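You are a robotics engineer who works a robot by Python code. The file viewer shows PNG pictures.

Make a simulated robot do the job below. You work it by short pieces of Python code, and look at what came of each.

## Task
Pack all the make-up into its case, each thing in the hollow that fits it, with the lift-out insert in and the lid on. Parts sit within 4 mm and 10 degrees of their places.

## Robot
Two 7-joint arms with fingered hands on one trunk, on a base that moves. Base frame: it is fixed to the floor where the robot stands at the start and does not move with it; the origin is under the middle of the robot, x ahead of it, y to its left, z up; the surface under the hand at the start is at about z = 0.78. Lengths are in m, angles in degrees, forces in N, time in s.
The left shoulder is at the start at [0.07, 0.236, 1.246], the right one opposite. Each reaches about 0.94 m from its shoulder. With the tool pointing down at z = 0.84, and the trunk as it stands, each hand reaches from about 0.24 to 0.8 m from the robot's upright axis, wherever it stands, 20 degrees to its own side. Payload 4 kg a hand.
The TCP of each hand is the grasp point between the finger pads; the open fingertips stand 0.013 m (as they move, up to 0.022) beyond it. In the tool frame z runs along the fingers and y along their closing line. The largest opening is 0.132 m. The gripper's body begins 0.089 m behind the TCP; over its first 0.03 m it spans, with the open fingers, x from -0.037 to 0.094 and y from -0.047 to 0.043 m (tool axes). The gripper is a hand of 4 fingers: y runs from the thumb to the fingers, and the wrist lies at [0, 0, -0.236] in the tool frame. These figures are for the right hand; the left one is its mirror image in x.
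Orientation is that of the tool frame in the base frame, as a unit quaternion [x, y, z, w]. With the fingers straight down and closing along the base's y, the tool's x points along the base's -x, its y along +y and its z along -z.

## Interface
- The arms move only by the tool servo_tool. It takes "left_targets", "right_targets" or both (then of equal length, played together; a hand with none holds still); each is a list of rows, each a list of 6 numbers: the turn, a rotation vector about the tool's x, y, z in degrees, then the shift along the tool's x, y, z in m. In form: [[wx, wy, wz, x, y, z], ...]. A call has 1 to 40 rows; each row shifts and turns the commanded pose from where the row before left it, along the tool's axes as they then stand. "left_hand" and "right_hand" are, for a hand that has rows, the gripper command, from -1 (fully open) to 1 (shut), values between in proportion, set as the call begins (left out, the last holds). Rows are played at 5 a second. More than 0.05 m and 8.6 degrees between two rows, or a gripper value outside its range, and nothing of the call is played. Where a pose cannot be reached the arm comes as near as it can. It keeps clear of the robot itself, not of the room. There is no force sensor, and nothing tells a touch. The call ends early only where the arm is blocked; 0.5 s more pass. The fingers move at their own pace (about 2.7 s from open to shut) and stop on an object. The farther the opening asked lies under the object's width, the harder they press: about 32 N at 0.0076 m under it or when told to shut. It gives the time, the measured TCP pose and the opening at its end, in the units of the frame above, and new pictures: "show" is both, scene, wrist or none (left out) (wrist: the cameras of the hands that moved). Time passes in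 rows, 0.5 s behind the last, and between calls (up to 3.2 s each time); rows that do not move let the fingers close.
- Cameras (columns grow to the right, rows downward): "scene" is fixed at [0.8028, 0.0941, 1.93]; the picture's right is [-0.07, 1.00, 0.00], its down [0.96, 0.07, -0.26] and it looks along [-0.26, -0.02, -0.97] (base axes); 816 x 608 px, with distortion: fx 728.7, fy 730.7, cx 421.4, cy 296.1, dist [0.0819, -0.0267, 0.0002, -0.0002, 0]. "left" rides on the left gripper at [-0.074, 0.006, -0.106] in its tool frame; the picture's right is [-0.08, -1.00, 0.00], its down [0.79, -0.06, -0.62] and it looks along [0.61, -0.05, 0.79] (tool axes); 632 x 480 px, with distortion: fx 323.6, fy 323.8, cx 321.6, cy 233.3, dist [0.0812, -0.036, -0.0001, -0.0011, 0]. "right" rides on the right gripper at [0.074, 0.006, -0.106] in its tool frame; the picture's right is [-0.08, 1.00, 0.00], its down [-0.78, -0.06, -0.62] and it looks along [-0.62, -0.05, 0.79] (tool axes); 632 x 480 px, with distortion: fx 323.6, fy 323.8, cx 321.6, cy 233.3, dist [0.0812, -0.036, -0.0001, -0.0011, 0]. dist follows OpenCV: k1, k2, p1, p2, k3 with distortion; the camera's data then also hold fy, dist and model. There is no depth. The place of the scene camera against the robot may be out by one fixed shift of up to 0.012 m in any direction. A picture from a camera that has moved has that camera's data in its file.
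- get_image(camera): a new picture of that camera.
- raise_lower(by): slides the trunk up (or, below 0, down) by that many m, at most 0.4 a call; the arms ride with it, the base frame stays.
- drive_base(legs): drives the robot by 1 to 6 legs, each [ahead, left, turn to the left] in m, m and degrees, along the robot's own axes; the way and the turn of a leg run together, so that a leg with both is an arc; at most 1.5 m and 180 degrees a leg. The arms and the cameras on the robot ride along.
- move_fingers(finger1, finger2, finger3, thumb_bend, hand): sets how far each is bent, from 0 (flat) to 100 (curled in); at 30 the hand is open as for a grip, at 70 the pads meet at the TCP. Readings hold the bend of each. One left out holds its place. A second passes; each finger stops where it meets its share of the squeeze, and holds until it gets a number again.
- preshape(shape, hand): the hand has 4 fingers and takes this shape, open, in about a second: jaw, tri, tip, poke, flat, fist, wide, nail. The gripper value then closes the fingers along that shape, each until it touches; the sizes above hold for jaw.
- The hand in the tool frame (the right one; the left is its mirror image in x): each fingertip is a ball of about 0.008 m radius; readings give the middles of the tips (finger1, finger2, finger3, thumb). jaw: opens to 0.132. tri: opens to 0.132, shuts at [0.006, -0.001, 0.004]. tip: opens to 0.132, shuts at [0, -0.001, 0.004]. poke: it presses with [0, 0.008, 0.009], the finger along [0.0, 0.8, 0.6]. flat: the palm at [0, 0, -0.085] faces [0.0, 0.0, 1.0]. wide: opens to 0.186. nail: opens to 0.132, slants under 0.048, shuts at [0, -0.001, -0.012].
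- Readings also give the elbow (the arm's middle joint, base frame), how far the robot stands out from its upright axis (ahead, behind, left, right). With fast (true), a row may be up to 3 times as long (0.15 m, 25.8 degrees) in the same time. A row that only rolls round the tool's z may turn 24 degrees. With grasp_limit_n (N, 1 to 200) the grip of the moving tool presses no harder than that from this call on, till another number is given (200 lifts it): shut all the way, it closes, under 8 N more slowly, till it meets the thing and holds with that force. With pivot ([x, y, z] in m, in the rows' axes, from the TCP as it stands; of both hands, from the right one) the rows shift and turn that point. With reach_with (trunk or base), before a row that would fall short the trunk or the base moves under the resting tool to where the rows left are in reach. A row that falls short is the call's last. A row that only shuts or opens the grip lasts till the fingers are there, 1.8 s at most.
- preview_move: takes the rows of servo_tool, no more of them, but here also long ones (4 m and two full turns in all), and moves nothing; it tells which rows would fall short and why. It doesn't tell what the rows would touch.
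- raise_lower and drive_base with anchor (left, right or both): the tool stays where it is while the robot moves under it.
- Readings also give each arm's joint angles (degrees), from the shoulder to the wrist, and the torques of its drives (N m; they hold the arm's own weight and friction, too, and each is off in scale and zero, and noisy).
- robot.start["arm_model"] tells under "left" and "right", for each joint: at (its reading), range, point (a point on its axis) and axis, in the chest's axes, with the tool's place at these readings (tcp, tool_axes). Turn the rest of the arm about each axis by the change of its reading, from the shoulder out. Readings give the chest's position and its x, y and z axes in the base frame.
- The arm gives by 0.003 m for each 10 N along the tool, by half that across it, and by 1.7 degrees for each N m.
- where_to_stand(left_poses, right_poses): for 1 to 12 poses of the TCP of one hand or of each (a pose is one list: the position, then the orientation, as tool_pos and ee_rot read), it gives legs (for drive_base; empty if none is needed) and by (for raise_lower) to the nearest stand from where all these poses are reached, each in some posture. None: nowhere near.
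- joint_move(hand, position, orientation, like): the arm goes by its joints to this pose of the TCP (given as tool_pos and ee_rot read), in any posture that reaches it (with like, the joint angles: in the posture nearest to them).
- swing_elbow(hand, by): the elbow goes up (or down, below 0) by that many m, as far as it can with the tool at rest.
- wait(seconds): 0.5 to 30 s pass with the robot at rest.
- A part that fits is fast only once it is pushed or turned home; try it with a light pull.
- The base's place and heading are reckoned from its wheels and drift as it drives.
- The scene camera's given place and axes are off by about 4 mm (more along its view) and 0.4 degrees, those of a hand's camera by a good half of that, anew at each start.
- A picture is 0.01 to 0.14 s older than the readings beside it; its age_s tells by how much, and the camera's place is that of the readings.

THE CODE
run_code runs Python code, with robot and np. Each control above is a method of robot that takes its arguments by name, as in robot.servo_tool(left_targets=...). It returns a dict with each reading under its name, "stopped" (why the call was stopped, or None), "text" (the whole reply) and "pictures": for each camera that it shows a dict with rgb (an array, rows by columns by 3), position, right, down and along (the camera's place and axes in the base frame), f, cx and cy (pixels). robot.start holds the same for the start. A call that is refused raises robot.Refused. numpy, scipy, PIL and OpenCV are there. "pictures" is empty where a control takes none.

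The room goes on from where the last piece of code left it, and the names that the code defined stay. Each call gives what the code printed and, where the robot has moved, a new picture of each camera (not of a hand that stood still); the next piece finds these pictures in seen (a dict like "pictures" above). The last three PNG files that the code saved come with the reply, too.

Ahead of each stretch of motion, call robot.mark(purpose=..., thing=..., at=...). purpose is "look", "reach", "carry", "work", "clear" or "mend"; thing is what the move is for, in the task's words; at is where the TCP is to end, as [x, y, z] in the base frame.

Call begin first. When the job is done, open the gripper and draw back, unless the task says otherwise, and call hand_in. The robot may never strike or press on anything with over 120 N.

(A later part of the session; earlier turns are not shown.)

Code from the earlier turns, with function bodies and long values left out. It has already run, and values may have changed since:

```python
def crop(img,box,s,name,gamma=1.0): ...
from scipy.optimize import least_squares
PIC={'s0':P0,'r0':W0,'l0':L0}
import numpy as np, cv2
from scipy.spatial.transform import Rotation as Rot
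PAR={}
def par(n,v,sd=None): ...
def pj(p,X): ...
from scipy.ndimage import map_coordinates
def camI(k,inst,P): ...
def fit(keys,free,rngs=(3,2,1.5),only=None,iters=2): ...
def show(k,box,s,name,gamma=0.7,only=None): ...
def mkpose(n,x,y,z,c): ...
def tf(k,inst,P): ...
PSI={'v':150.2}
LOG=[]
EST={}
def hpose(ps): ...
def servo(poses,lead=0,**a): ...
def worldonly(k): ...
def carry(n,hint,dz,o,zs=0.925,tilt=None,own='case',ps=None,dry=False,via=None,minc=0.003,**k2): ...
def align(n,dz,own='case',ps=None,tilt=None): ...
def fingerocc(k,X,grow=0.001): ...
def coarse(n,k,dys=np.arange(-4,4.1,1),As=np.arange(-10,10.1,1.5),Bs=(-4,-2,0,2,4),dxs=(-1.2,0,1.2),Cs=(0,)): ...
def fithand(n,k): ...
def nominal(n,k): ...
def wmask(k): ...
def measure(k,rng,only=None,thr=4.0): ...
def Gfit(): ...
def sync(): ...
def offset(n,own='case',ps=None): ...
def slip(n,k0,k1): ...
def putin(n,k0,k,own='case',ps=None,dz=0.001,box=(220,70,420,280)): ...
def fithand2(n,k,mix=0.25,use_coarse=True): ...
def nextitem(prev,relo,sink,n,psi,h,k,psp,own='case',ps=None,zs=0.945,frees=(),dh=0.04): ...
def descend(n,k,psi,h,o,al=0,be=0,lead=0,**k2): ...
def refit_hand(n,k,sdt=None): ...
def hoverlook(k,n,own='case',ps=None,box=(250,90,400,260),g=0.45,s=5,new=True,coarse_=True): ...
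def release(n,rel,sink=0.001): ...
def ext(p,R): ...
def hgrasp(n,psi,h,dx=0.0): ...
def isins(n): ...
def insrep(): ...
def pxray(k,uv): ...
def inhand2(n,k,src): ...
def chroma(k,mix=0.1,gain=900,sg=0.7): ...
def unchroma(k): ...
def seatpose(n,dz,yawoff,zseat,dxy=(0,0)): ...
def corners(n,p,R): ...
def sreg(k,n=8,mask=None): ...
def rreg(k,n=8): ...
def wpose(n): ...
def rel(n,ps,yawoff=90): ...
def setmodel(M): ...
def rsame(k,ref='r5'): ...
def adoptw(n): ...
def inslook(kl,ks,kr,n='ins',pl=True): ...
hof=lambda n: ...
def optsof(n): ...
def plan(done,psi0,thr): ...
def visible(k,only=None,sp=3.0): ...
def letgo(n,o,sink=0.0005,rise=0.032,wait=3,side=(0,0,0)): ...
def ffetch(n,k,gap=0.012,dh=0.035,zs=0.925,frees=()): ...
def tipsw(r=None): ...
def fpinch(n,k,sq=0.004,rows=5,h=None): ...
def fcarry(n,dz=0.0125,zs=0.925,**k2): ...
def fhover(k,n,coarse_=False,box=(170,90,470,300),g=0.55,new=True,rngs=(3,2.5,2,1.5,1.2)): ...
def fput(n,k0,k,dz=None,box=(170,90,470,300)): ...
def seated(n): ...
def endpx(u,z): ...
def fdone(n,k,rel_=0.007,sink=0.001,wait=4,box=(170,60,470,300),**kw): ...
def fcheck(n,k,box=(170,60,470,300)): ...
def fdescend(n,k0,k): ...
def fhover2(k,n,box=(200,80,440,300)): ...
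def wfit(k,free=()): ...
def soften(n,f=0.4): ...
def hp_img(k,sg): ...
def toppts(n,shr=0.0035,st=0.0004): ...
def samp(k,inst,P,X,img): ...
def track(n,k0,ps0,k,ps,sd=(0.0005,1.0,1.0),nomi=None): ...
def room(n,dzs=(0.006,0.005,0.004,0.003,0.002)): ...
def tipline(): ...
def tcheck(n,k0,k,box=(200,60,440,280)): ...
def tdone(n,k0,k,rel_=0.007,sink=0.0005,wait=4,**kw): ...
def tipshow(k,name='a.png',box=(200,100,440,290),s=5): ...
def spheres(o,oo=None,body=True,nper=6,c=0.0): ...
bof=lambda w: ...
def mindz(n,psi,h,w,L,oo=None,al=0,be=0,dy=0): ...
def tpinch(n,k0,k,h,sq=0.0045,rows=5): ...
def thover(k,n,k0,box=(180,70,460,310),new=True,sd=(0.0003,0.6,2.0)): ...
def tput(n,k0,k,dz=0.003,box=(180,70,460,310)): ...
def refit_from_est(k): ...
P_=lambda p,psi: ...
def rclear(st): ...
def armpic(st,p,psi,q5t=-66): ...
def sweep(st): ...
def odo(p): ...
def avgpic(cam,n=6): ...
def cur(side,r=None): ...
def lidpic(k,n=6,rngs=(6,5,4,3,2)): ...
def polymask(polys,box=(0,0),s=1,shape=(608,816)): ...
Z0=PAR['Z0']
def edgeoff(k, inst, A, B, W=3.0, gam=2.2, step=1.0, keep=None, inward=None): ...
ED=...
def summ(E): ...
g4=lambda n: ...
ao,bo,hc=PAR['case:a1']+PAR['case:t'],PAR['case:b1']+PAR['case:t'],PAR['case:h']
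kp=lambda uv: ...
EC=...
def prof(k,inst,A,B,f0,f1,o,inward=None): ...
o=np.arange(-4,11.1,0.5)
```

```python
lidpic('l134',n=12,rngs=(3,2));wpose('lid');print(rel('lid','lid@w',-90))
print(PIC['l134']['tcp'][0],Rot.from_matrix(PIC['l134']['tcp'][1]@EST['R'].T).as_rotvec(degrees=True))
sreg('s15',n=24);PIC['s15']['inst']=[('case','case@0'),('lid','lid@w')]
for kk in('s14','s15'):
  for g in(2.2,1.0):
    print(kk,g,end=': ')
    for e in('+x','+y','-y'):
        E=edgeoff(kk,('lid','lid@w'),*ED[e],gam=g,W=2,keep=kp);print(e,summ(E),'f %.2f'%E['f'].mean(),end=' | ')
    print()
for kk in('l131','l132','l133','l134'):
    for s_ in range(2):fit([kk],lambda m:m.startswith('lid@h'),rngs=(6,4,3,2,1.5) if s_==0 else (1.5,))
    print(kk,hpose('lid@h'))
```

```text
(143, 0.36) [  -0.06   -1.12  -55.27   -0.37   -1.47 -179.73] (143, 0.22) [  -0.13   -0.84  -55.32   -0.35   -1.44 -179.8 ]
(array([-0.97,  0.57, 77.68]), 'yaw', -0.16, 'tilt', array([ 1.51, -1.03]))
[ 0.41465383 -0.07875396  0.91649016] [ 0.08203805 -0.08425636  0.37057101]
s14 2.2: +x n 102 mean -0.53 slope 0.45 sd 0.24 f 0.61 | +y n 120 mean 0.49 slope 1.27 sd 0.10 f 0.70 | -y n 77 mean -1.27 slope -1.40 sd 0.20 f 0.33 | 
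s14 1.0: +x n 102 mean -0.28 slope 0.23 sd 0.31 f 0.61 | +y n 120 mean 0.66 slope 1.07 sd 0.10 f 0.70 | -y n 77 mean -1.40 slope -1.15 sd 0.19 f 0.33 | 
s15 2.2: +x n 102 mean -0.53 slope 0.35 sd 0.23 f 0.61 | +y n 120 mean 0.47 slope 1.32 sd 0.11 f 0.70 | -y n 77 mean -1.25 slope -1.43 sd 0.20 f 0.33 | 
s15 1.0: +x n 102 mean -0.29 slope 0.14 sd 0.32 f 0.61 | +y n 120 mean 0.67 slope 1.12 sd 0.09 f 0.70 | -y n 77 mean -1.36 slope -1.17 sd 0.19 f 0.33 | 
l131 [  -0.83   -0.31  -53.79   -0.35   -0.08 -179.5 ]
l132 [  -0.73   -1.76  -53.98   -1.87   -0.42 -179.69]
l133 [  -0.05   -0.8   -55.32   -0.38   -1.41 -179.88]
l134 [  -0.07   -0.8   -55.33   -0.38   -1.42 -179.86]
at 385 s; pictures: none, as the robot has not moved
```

```python
def backproj(k,uv,z,inst=('case','case@0')):
    cam=camI(k,inst,PAR);out=[]
    for u in uv:
        s=least_squares(lambda x:pj(cam,np.array([[x[0],x[1],z]]))[0]-u,[0.55,-0.3],x_scale=0.01);out.append(s.x)
    return np.array(out)
def trace(k,p0,p1,W=4,n=40,ch=None):
    img=cv2.GaussianBlur(PIC[k]['rgbf'],(0,0),0.8);p0=np.array(p0,float);p1=np.array(p1,float);d=(p1-p0)/np.linalg.norm(p1-p0);nr=np.array([d[1],-d[0]]);o=np.arange(-W,W+.01,0.1);out=[]
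    for f in np.linspace(0,1,n):
        c=p0+(p1-p0)*f;q=c+nr*o[:,None,None]+d*np.arange(-2,3)[None,:,None]
        pr=np.log(map_coordinates(img[...,2],[q[...,1],q[...,0]],order=3).mean(1)+3);g=np.abs(np.gradient(pr));out.append(c+nr*o[g.argmax()])
    return np.array(out)
tw=trace('l134',(526,354.5),(626,361));Xw=backproj('l134',tw,Z0)
ts=trace('s15',(139,320),(92,495));Xs=backproj('s15',ts,Z0)
for X in(Xw,Xs):
    c=np.polyfit(X[:,0],X[:,1],1);print(X[[0,-1]].round(4).tolist(),'angle',np.degrees(np.arctan(c[0])).round(2),'y at .55',np.polyval(c,0.55).round(4),'sd',np.std(X[:,1]-np.polyval(c,X[:,0])).round(5))
crop(PIC['s15']['rgb'],(60,130,260,540),3,'a.png',0.5);crop(PIC['l134']['rgb'],(500,320,632,400),8,'b.png',0.5)
```

```text
[[0.6469, -0.3848], [0.7648, -0.3969]] angle -5.33 y at .55 -0.3758 sd 0.0004
[[0.5703, -0.381], [0.8378, -0.407]] angle -6.46 y at .55 -0.3774 sd 0.00203
at 385 s; pictures: a.png, b.png
```

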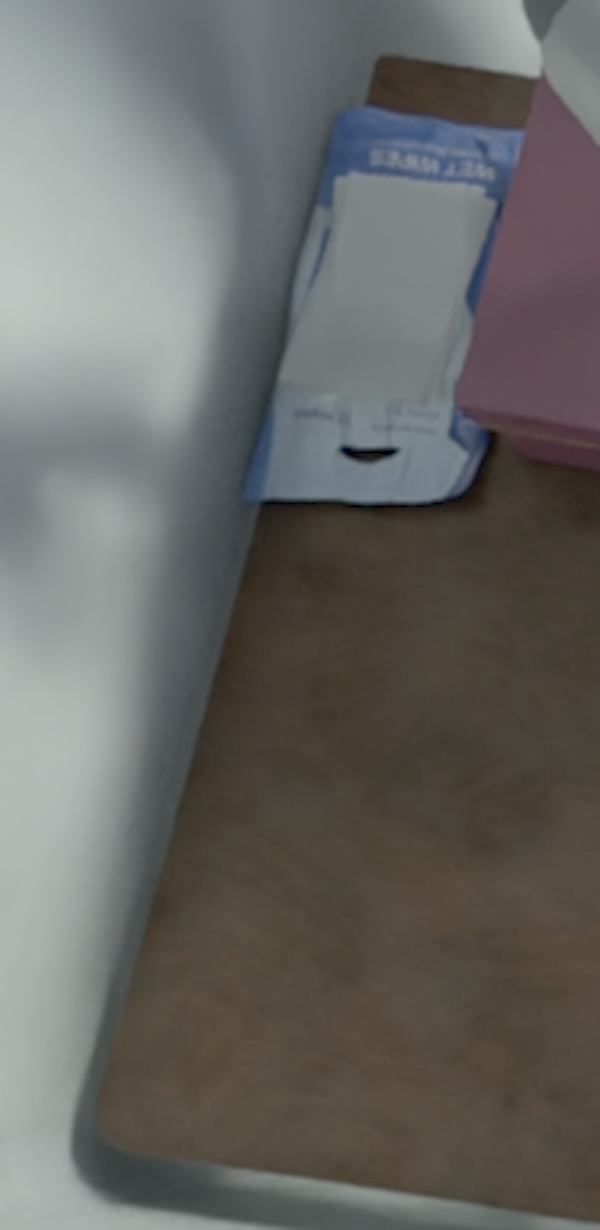

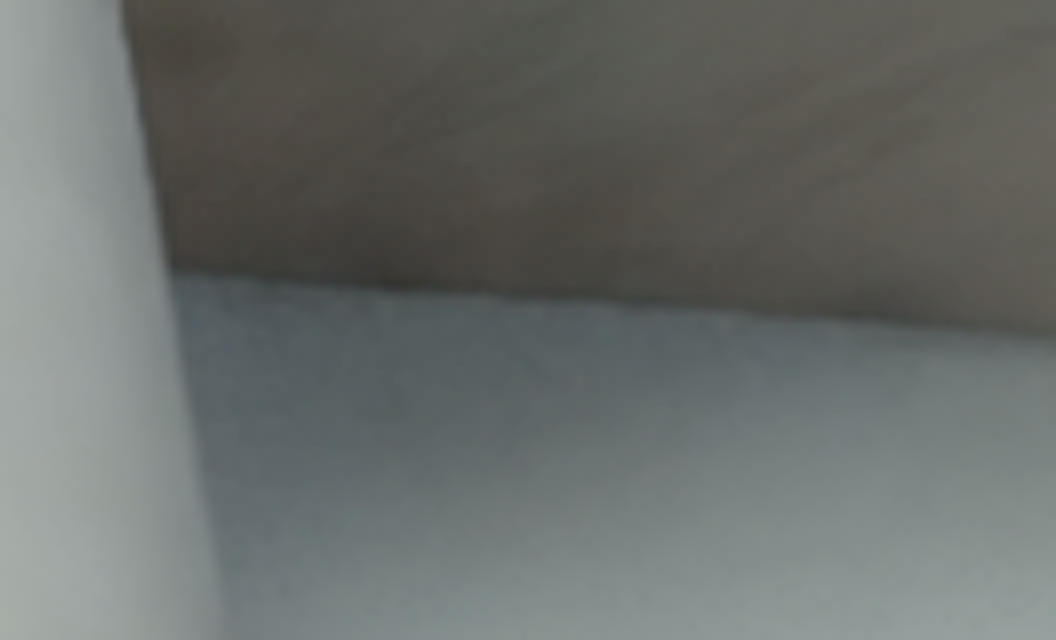

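```python
def trace(k,p0,p1,W=4,n=60):
    img=cv2.GaussianBlur(PIC[k]['rgbf'],(0,0),0.7);p0=np.array(p0,float);p1=np.array(p1,float);d=(p1-p0)/np.linalg.norm(p1-p0);nr=np.array([d[1],-d[0]]);o=np.arange(-W,W+.01,0.1);out=[]
    F=img[...,0]-img[...,2]
    for f in np.linspace(0,1,n):
        c=p0+(p1-p0)*f;q=c+nr*o[:,None,None]+d*np.arange(-3,4)[None,:,None]
        pr=map_coordinates(F,[q[...,1],q[...,0]],order=3).mean(1);g=np.abs(np.gradient(pr));out.append(c+nr*o[g.argmax()])
    return np.array(out)
def line(X):
    s=least_squares(lambda c:(X[:,1]-c[0]*(X[:,0]-0.7)-c[1])*1e3,[-0.09,-0.39],loss='soft_l1',f_scale=0.2);return 'x %.3f..%.3f angle %.2f y(.7) %.4f sd %.2f'%(X[:,0].min(),X[:,0].max(),np.degrees(np.arctan(s.x[0])),s.x[1],1.48*np.median(np.abs(s.fun)))
print('wrist',line(backproj('l134',trace('l134',(526,354.5),(626,361)),Z0)))
print('scene',line(backproj('s15',trace('s15',(145,303),(93.5,495),W=5),Z0)))
print('l129',line(backproj('l129',trace('l129',(39,6),(98,168),W=6),Z0)))
```

```text
wrist x 0.647..0.764 angle -5.10 y(.7) -0.3899 sd 0.23
scene x 0.541..0.837 angle -5.29 y(.7) -0.3938 sd 0.13
l129 x 0.651..0.740 angle -5.31 y(.7) -0.3933 sd 0.07
at 385 s; pictures: none, as the robot has not moved
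```

```python
keepw={n:PAR[n] for n in PAR if n.startswith('lid@w') or n.startswith('lid@h')}
mkpose('lid@v',0.6995,-0.2226,0.8713,-5.03);par('lid@v.a',2.14,2);par('lid@v.b',0.36,2)
kp13=lambda uv:PIC['s13']['mask'][np.round(uv[:,1]).astype(int),np.round(uv[:,0]).astype(int)]==0
for g in(2.2,1.0):
    for e in ED:
        E=edgeoff('s13',('lid','lid@v'),*ED[e],gam=g,W=1.5,keep=kp13);print(g,e,summ(E),'f %.2f'%E['f'].mean())
o=np.arange(-4,9.1,0.5);print('o   ',' '.join('%4.1f'%x for x in o))
for kk,ps,e,f0,f1 in(('s13','lid@v','+y',0.6,0.9),('s13','lid@v','-y',0.6,0.9),('s11','lid@0','+y',0.03,0.18),('s11','lid@0','-y',0.03,0.18),('s11','lid@0','+y',0.6,0.9),('s11','lid@0','-y',0.6,0.9)):
    pr,lo=prof(kk,('lid',ps),*ED[e],f0,f1,o);print(kk,e,f0,f1,'lower edge at',round(lo,2))
    for c in range(3):print('    ',' '.join('%4.0f'%x for x in pr[:,c]))
```

```text
2.2 +x n 152 mean -0.59 slope -0.11 sd 0.12 f 0.50
2.2 -x n 31 mean -0.43 slope 5.56 sd 0.23 f 0.12
2.2 +y n 170 mean 0.14 slope -0.53 sd 0.24 f 0.62
2.2 -y n 98 mean -0.53 slope 0.33 sd 0.07 f 0.71
1.0 +x n 152 mean -0.36 slope -0.17 sd 0.13 f 0.50
1.0 -x n 31 mean -0.05 slope 16.00 sd 0.30 f 0.12
1.0 +y n 170 mean 0.04 slope -0.53 sd 0.26 f 0.62
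1.0 -y n 98 mean -0.32 slope 0.71 sd 0.07 f 0.71
o    -4.0 -3.5 -3.0 -2.5 -2.0 -1.5 -1.0 -0.5  0.0  0.5  1.0  1.5  2.0  2.5  3.0  3.5  4.0  4.5  5.0  5.5  6.0  6.5  7.0  7.5  8.0  8.5  9.0
s13 +y 0.6 0.9 lower edge at 6.66
       42   42   42   43   43   44   45   47   50   53   55   57   58   58   59   58   58   57   57   57   57   54   46   35   24   18   17
       24   24   24   24   24   23   24   24   26   27   28   28   28   28   28   28   28   28   28   30   32   33   28   20   12    8    8
       31   31   31   31   31   31   31   32   34   36   37   37   37   37   37   36   36   34   33   33   33   31   24   15    7    3    3
s13 -y 0.6 0.9 lower edge at -12.31
       44   44   44   44   44   43   40   34   28   24   21   21   20   20   20   20   20   19   19   19   19   18   18   19   20   21   21
       27   27   27   28   28   28   26   23   18   15   14   14   15   15   15   15   14   14   14   14   14   14   15   16   19   21   22
       33   33   33   33   33   32   29   24   18   13   11   10   10   10   10   10    9    9    9    9    9   10   11   13   16   19   21
s11 +y 0.03 0.18 lower edge at 5.04
       42   42   42   42   42   42   40   37   32   26   22   20   19   18   17   16   15   14   13   11   10    9   10   10   10   11   12
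       25   25   25   25   25   25   24   21   16   12    9    7    7    7    7    7    7    7    6    6    5    5    6    6    7    7    8
       32   32   32   32   32   32   30   27   22   17   14   12   11   10    9    8    7    7    5    4    3    3    4    4    4    5    5
s11 -y 0.03 0.18 lower edge at -9.76
       46   46   46   46   45   45   43   38   31   25   21   20   20   20   20   20   19   19   19   19   19   19   18   18   18   18   17
       29   29   29   29   30   30   29   26   21   17   15   15   15   16   16   16   16   16   15   15   15   15   15   15   14   14   14
       34   34   34   34   34   34   32   28   22   16   13   11   11   11   11   11   11   11   11   11   10   10   10   10   10    9    9
s11 +y 0.6 0.9 lower edge at 5.29
       49   49   49   49   49   49   50   50   52   53   53   53   52   51   50   49   48   46   43   35   26   19   15   14   14   14   15
       29   28   28   28   28   27   27   26   26   26   26   25   25   25   24   24   25   25   24   20   14    9    7    7    8    8    9
       35   35   35   35   35   34   34   34   34   34   34   33   32   31   30   29   28   27   24   18   11    5    3    3    4    5    5
s11 -y 0.6 0.9 lower edge at -10.25
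       51   51   51   51   51   50   47   41   34   27   24   23   22   23   23   23   23   22   22   22   22   22   22   22   22   22   21
       32   32   32   33   33   33   31   28   22   18   17   17   17   18   18   18   18   18   18   18   18   18   18   18   18   18   17
       38   38   38   38   38   37   35   29   23   17   14   13   13   13   13   13   13   13   13   13   13   13   13   12   12   12   12
at 385 s; pictures: none, as the robot has not moved
```

```python
ai,bi,ti,hi=PAR['ins:a1'],PAR['ins:b1'],PAR['ins:t'],PAR['ins:h']
EI={'+x(left)':([ai+ti/2,-bi,hi],[ai+ti/2,bi,hi]),'-x(right)':([-ai-ti/2,-bi,hi],[-ai-ti/2,bi,hi]),'+y(near)':([-ai,bi+ti/2,hi],[ai,bi+ti/2,hi]),'-y(far)':([-ai,-bi-ti/2,hi],[ai,-bi-ti/2,hi])}
o=np.arange(-5,7.1,0.5);print('o   ',' '.join('%4.1f'%x for x in o))
for e in EI:
  for f0,f1 in((0.15,0.4),(0.6,0.85)):
    pr,lo=prof('s11',('ins','ins@c'),*EI[e],f0,f1,o);print('%9s'%e,' '.join('%4.0f'%x for x in pr[:,1]),round(lo,2))
o=np.arange(-5,5.1,0.5);print('o   ',' '.join('%4.1f'%x for x in o))
for e,ff in(('near',((0.28,0.42),(0.45,0.55),(0.68,0.9))),('far',((0.1,0.3),(0.35,0.6),(0.65,0.85))),('right',((0.1,0.2),(0.3,0.6),(0.75,0.85)))):
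  for f0,f1 in ff:
    pr,lo=prof('s1',('case','case@0'),*EC[e],f0,f1,o);print(e,f0,f1)
    for c in(0,1):print('    ',' '.join('%4.0f'%x for x in pr[:,c]))
```

```text
o    -5.0 -4.5 -4.0 -3.5 -3.0 -2.5 -2.0 -1.5 -1.0 -0.5  0.0  0.5  1.0  1.5  2.0  2.5  3.0  3.5  4.0  4.5  5.0  5.5  6.0  6.5  7.0
 +x(left)   36   36   36   34   31   29   33   49   77  110  136  144  129   98   64   41   31   32   38   44   49   51   49   43   34 0.39
 +x(left)   38   37   36   34   31   28   30   43   68  100  125  135  125   98   68   46   36   37   41   46   48   48   45   39   32 0.38
-x(right)   30   28   26   27   34   47   65   84  102  112  110   93   68   46   32   28   27   24   17    9    5    4    6    7    9 -2.09
-x(right)   29   26   26   31   42   57   71   85   97  104   99   82   58   38   27   23   22   20   16   13   11   11   11   12   12 -2.05
 +y(near)   26   26   28   32   39   46   56   69   87  102  103   89   66   48   38   37   38   40   41   42   42   43   43   44   44 -2.46
 +y(near)   23   22   24   27   31   36   46   62   85  106  112   99   75   55   44   40   41   42   42   43   44   45   45   46   47 -2.47
  -y(far)   31   31   31   30   29   28   29   39   59   85  105  110   99   80   58   39   24   17   16   19   20   19   16   12   10 1.55
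  -y(far)   32   32   33   32   31   30   33   45   65   89  105  105   92   73   52   34   21   15   16   18   19   18   14   10    8 1.56
o    -5.0 -4.5 -4.0 -3.5 -3.0 -2.5 -2.0 -1.5 -1.0 -0.5  0.0  0.5  1.0  1.5  2.0  2.5  3.0  3.5  4.0  4.5  5.0
near 0.28 0.42
       23   24   26   30   37   44   50   52   51   49   46   43   40   39   38   37   37   37   37   37   37
        8    8    9   13   19   26   31   35   37   38   38   39   39   39   40   40   40   40   40   40   39
near 0.45 0.55
       23   23   25   28   34   40   45   48   49   49   49   48   46   44   43   42   42   42   42   42   41
        8    8    9   11   16   22   27   31   34   38   41   44   45   45   45   45   45   45   45   45   45
near 0.68 0.9
       20   20   22   27   36   45   52   54   52   48   43   39   36   34   34   34   34   34   34   34   33
        7    6    7   11   19   27   33   36   36   35   34   33   32   33   34   35   35   36   36   36   36
far 0.1 0.3
       51   53   55   56   56   55   53   52   50   46   40   33   28   25   24   24   23   22   22   21   21
       41   42   43   43   41   38   35   32   31   27   22   16   12   10    9    9    9    8    8    8    7
far 0.35 0.6
       35   36   38   41   45   49   52   53   52   46   38   29   23   19   19   19   19   18   18   18   18
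       25   25   25   27   29   31   33   33   32   28   21   13    8    6    6    6    6    6    6    6    6
far 0.65 0.85
       33   34   36   38   42   45   48   49   47   42   35   28   23   21   21   21   20   20   20   20   19
       25   25   25   26   27   29   30   30   29   24   18   12    9    8    8    8    8    8    7    7    7
right 0.1 0.2
       48   50   54   59   63   62   60   58   55   49   41   34   29   28   28   28   29   29   30   30   29
       33   33   35   38   40   40   38   38   37   34   28   23   20   20   21   22   23   23   24   24   24
right 0.3 0.6
       68   69   69   69   68   65   62   58   51   42   31   19   11    6    4    4    3    3    3    4    6
       32   33   35   36   37   37   36   34   31   25   17    9    4    2    2    3    3    4    5    8   10
right 0.75 0.85
       70   70   69   68   65   62   59   55   51   42   31   21   16   15   16   17   18   19   21   24   27
       36   36   37   37   36   35   34   34   32   27   19   12   10   12   15   17   20   22   25   28   33
at 385 s; pictures: none, as the robot has not moved
```

```python
PAR.update(keepw)
def setw(x,y,z,yaw,tx,ty):
    tc,Rc=tf(None,('case','case@0'),PAR);t=tc+Rc@np.array([x,y,z])*1e-3
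    e=Rc@np.array([-ty,tx,0.]);PAR.update({'lid@w.x':t[0],'lid@w.y':t[1],'lid@w.z':t[2],'lid@w.c':PAR['case@0.c']-90+yaw,'lid@w.a':e[0],'lid@w.b':e[1]})
setw(0.0,0.55,76.4,0.05,1.05,-1.0);print(rel('lid','lid@w',-90))
for e in('+x','+y','-y'):
    E=edgeoff('s15',('lid','lid@w'),*ED[e],gam=1.0,W=2,keep=kp);print(e,summ(E),'f %.2f'%E['f'].mean(),end=' | ')
adoptw('lid')
p1,R1,ps1=seatpose('lid',0.0,-90,0.0722);print((p1-EST['p'])*1e3,Rot.from_matrix(R1@EST['R'].T).as_rotvec(degrees=True))
```

```text
(array([ 0.  ,  0.55, 76.4 ]), 'yaw', 0.04, 'tilt', array([ 1.05, -1.  ]))
+x n 101 mean -0.01 slope 0.26 sd 0.31 f 0.61 | +y n 120 mean 0.03 slope 0.41 sd 0.09 f 0.70 | -y n 76 mean -0.49 slope -0.55 sd 0.18 f 0.33 | vision-est [ 0.6 -0.1 -1.3] [-0.06 -0.42  0.23]
[-0.95209239  0.54041319 -4.21523013] [-1.1248573  -0.91498425 -0.04999733]
at 385 s; pictures: none, as the robot has not moved
```

```python
def glide(p1,R1,fr):
    p0,R0_=EST['p'].copy(),EST['R'].copy();e=Rot.from_matrix(R1@R0_.T).as_rotvec()
    return [(p0+(p1-p0)*f,Rot.from_rotvec(e*f).as_matrix()@R0_) for f in fr]
r=servo(glide(p1,R1,(0.35,0.75,1.0)));PSI['v']=ps1
def lidstate(kl,ks):
    lidpic(kl,n=10,rngs=(5,4,3,2));wpose('lid');print('EST ',rel('lid','lid@w',-90))
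    print('FK-EST',((PIC[kl]['tcp'][0]-EST['p'])*1e3).round(1),((cur('left')[0]-EST['p'])*1e3).round(1),Rot.from_matrix(PIC[kl]['tcp'][1]@EST['R'].T).as_rotvec(degrees=True).round(2),Rot.from_matrix(cur('left')[1]@EST['R'].T).as_rotvec(degrees=True).round(2))
    sreg(ks,n=24);PIC[ks]['inst']=[('case','case@0'),('lid','lid@w')];sedges(ks)
def sedges(ks):
    for e in('+x','+y','-y'):
        E=edgeoff(ks,('lid','lid@w'),*ED[e],gam=1.0,W=2,keep=kp)
        if E is not None:c=np.polyfit(E['f']-0.5,E['off'],1);print(e,summ(E),'centre %.2f'%c[1],end=' | ')
    print()
lidstate('l135','s16');show('s16',(200,110,470,340),5,'b.png',only=['lid@w']);show('l135',(0,0,632,480),2,'a.png')
```

```text
rows 3 err mm [ 0.4 -0.9 -1.2] deg [ 0.11  0.32 -0.32] open 0.0124 q [80, 36, -114, 124, -67, -24, 43] t 386.6
(143, 0.3) [   0.42   -1.3   -55.92   -0.24   -2.02 -179.64] (144, 0.21) [   0.43   -0.92  -55.94   -0.28   -2.04 -179.63]
EST  (array([ 0.12,  0.48, 71.58]), 'yaw', 0.22, 'tilt', array([ 0.1 , -0.62]))
FK-EST [ 0.   0.2 -0. ] [ 0.4 -0.9 -1.2] [-0.07  0.1  -0.27] [ 0.11  0.32 -0.32]
+x n 101 mean 0.10 slope 1.33 sd 0.36 centre 0.04 | +y n 119 mean 0.06 slope -1.64 sd 0.13 centre 0.42 | -y n 77 mean -1.12 slope 1.20 sd 0.14 centre -0.88 |
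at 387 s; pictures: scene, left, b.png, a.png
```

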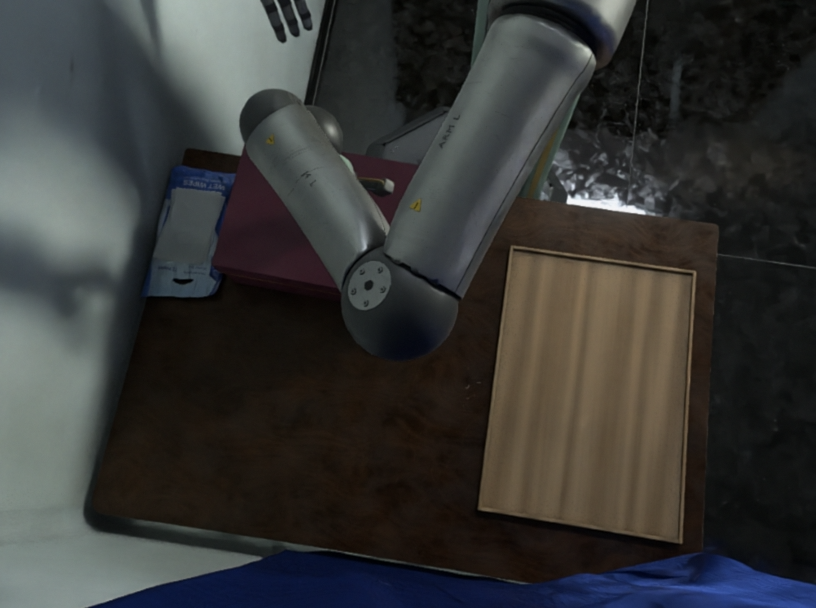

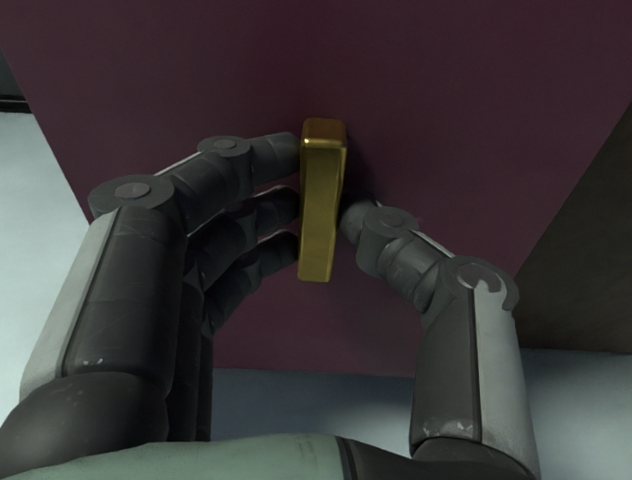

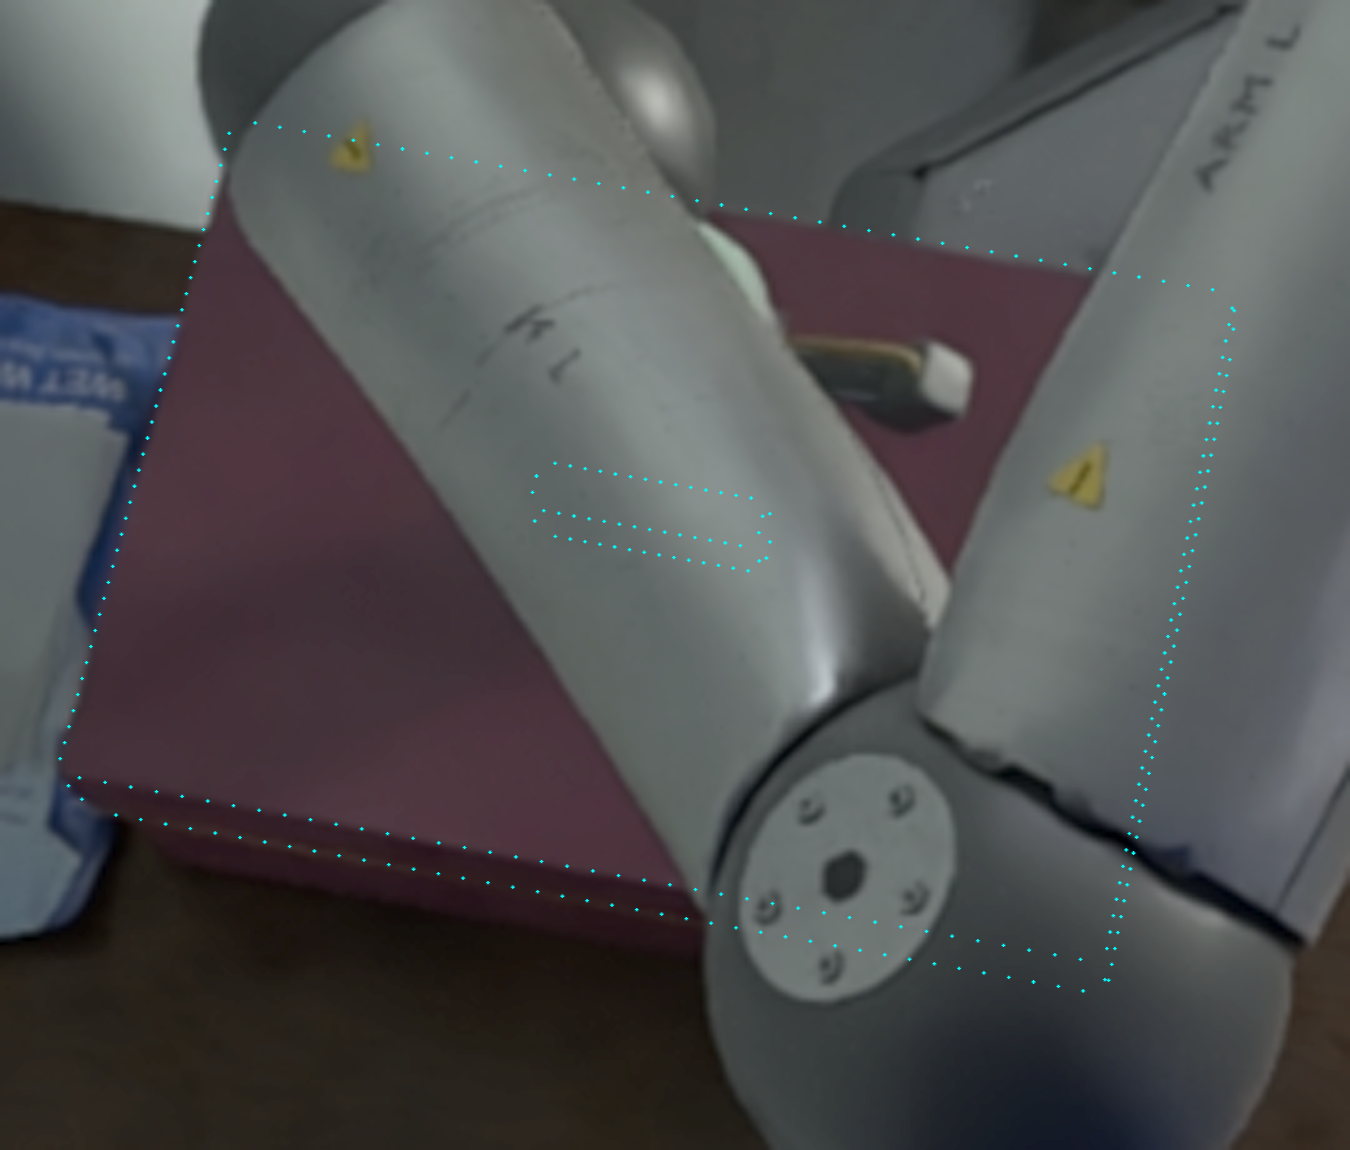

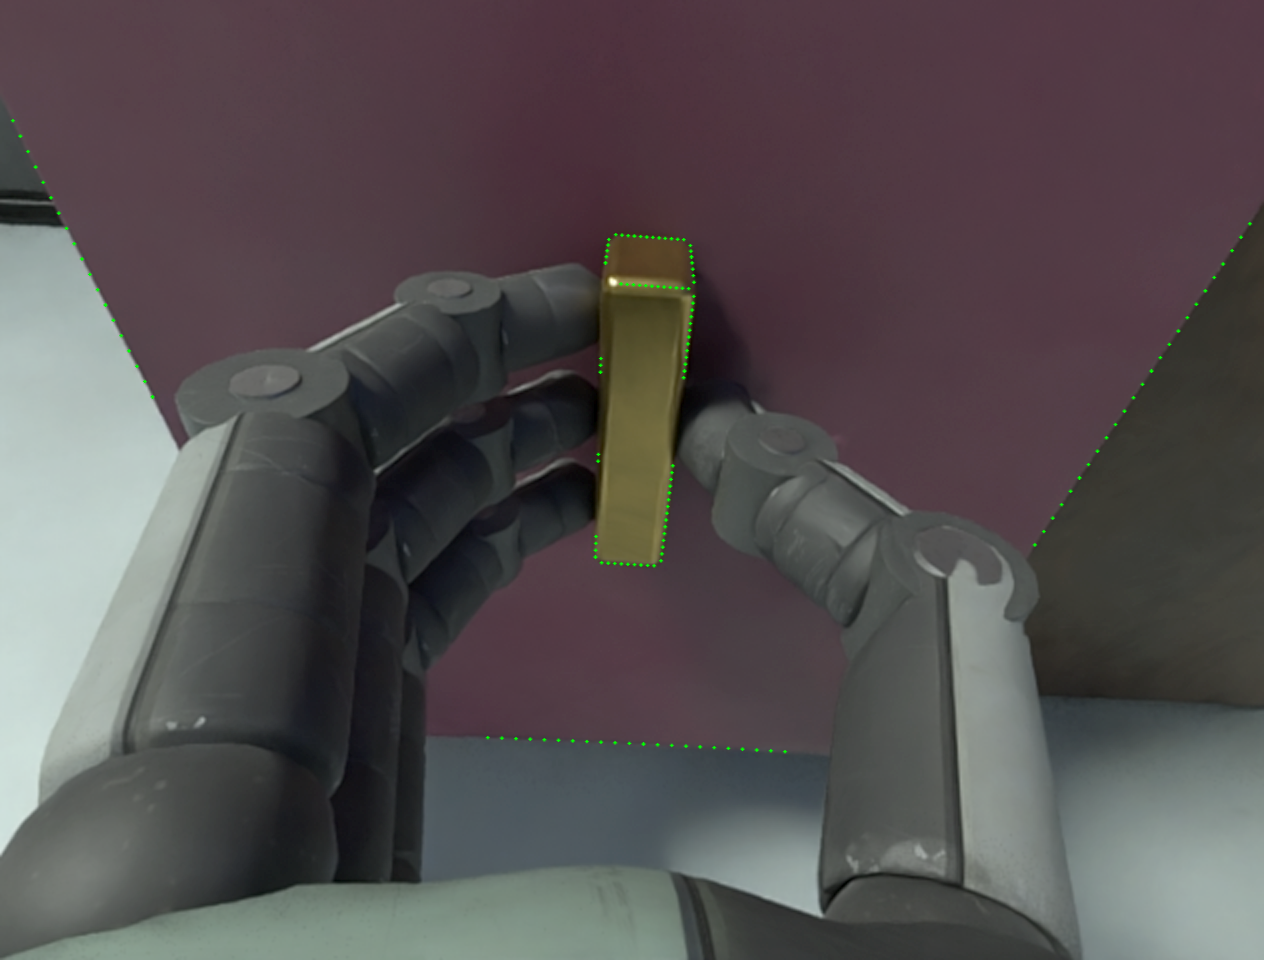

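```python
setw(0.85,0.5,71.1,-0.25,0.1,-0.62);sedges('s16');adoptw('lid')
p1,R1,ps1=seatpose('lid',0.0,-90,0.0712);print((p1-EST['p'])*1e3,Rot.from_matrix(R1@EST['R'].T).as_rotvec(degrees=True))
ps=glide(p1,R1,(0.5,0.9));pa,Ra=ps[-1]
ps+=[(pa-[0,0,d],Ra) for d in(0.001,0.003,0.005,0.0062)]
r=servo(ps);PSI['v']=ps1
lidstate('l136','s17');show('s17',(200,110,470,340),5,'b.png',only=['lid@w']);show('l136',(0,0,632,480),2,'a.png')
print(np.array(r['left_fingertips']).round(4).tolist(),r['left_joint torques'],LOG[-2]['left_joint torques'])
```

```text
+x n 99 mean 0.22 slope 0.14 sd 0.37 centre 0.17 | +y n 120 mean -0.13 slope 0.09 sd 0.13 centre -0.15 | -y n 76 mean -0.33 slope -0.93 sd 0.14 centre -0.44 | 
vision-est [ 0.7 -0.1 -0.5] [-0.    0.01 -0.47]
[-0.9339054   0.2220495   0.08529233] [-0.62761488 -0.0223648   0.2499975 ]
rows 6 err mm [-0.9 -0.4  0. ] deg [0.11 0.3  0.41] open 0.0127 q [79, 36, -115, 123, -66, -26, 43] t 388.3
(147, 0.31) [   0.72   -1.36  -55.62   -0.56   -1.97 -179.9 ] (141, 0.22) [   0.68   -0.99  -55.63   -0.57   -1.98 -179.99]
EST  (array([ 0.16,  0.31, 65.29]), 'yaw', -0.38, 'tilt', array([-0.28,  0.  ]))
FK-EST [-2.2 -0.7  2.6] [-0.9 -0.4  0. ] [-0.    0.26  0.54] [0.11 0.3  0.41]
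+x n 98 mean 0.36 slope -1.04 sd 0.41 centre 0.46 | +y n 120 mean -0.05 slope 1.87 sd 0.08 centre -0.40 | -y n 76 mean 0.20 slope -1.41 sd 0.21 centre 0.07 | 
[[-0.0235, 0.0132, 0.0036], [-0.0005, 0.0147, 0.0045], [0.0227, 0.0124, 0.0052], [-0.0004, -0.0153, 0.0029]] [17.58, -0.25, 9.66, 2.7, 0.49, -0.42, -0.02] [16.88, 0.83, 8.9, 3.24, 0.09, -0.23, -0.09]
at 388 s; pictures: scene, left, b.png, a.png
```

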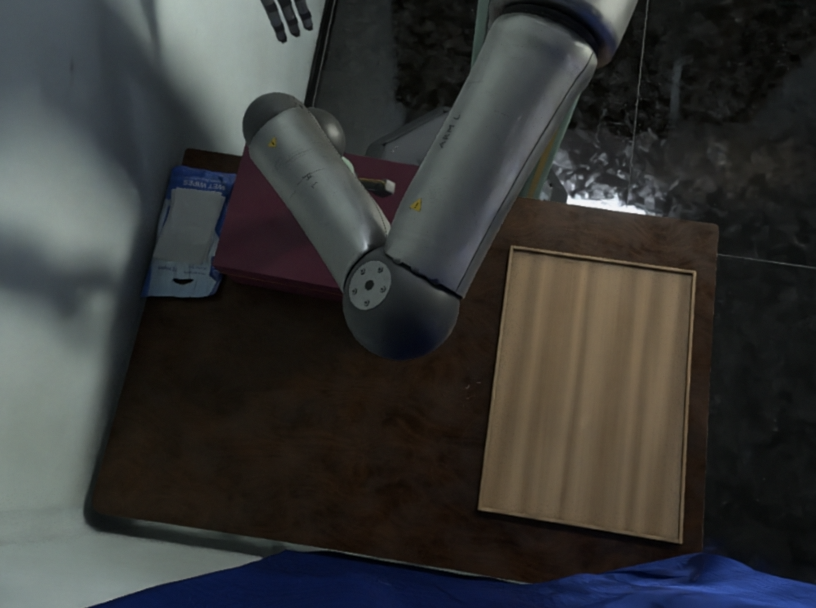

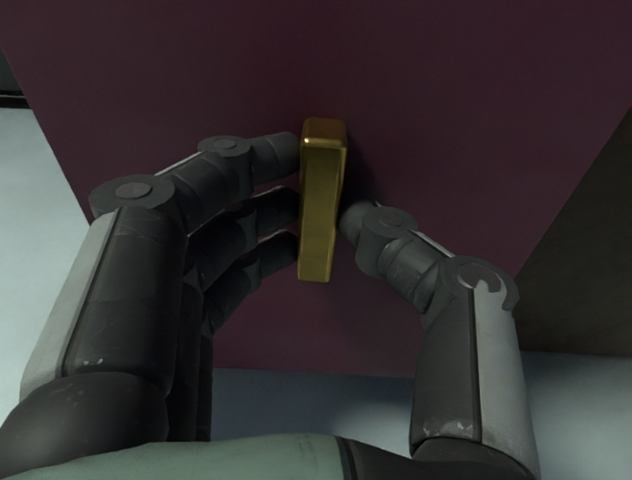

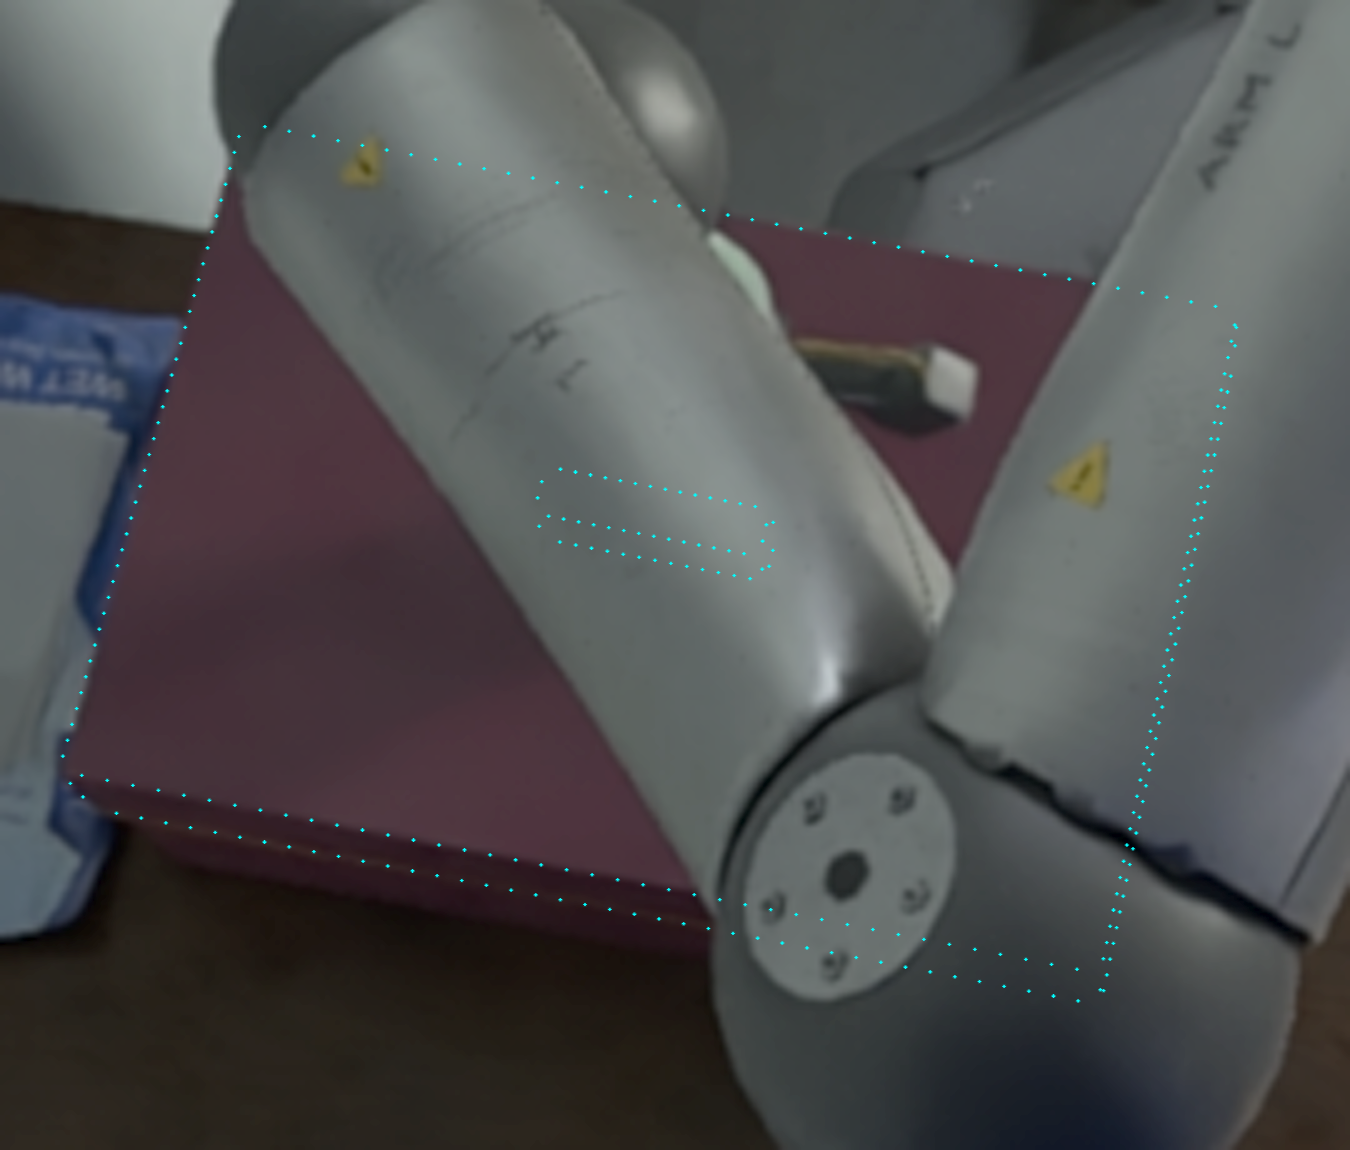

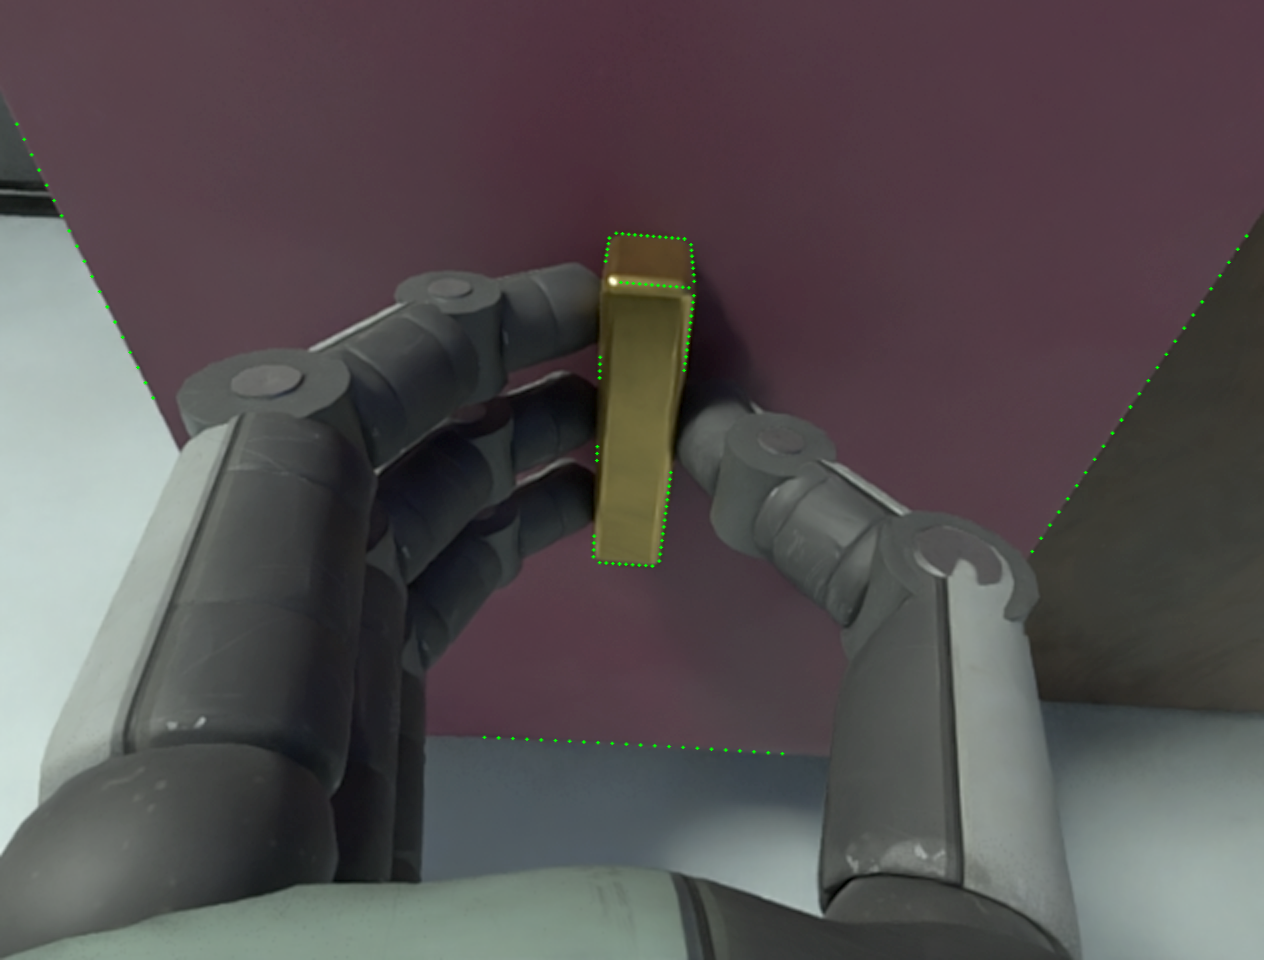

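```python
pa,Ra=EST['p'].copy(),EST['R'].copy()
robot.mark(purpose='work',thing='lid',at=(pa-[0,0,0.005]).round(3).tolist())
r=servo([(pa-[0,0,d],Ra) for d in(0.0015,0.0035,0.005)])
lidstate('l137','s18');show('s18',(200,110,470,340),5,'b.png',only=['lid@w']);show('l137',(0,0,632,480),2,'a.png')
print(np.array(r['left_fingertips']).round(4).tolist(),r['left_joint torques'],LOG[-2]['left_joint torques'])
```

```text
rows 3 err mm [-0.6 -0.7  4. ] deg [0.1  0.14 0.25] open 0.014 q [78, 36, -115, 123, -65, -26, 42] t 389.3
(140, 0.25) [   1.     -1.33  -54.25   -0.45   -2.05 -179.99] (136, 0.21) [   0.92   -0.93  -54.22   -0.47   -2.05 -179.97]
EST  (array([ 0.11,  0.6 , 61.7 ]), 'yaw', -0.36, 'tilt', array([-0.18, -0.07]))
FK-EST [-0.1  0.2  5.3] [-0.6 -0.7  4. ] [-0.03  0.21  0.34] [0.1  0.14 0.25]
+x n 98 mean 1.33 slope -0.85 sd 0.34 centre 1.44 | +y n 119 mean -0.68 slope 1.73 sd 0.09 centre -1.02 | -y n 55 mean 1.19 slope -1.81 sd 0.21 centre 0.86 | 
[[-0.0235, 0.0132, 0.0036], [-0.0005, 0.0147, 0.0045], [0.0227, 0.0124, 0.0052], [-0.0004, -0.0153, 0.0029]] [14.84, 0.29, 7.9, 1.46, 1.21, -0.5, -0.07] [17.58, -0.25, 9.66, 2.7, 0.49, -0.42, -0.02]
at 389 s; pictures: scene, b.png, a.png
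```

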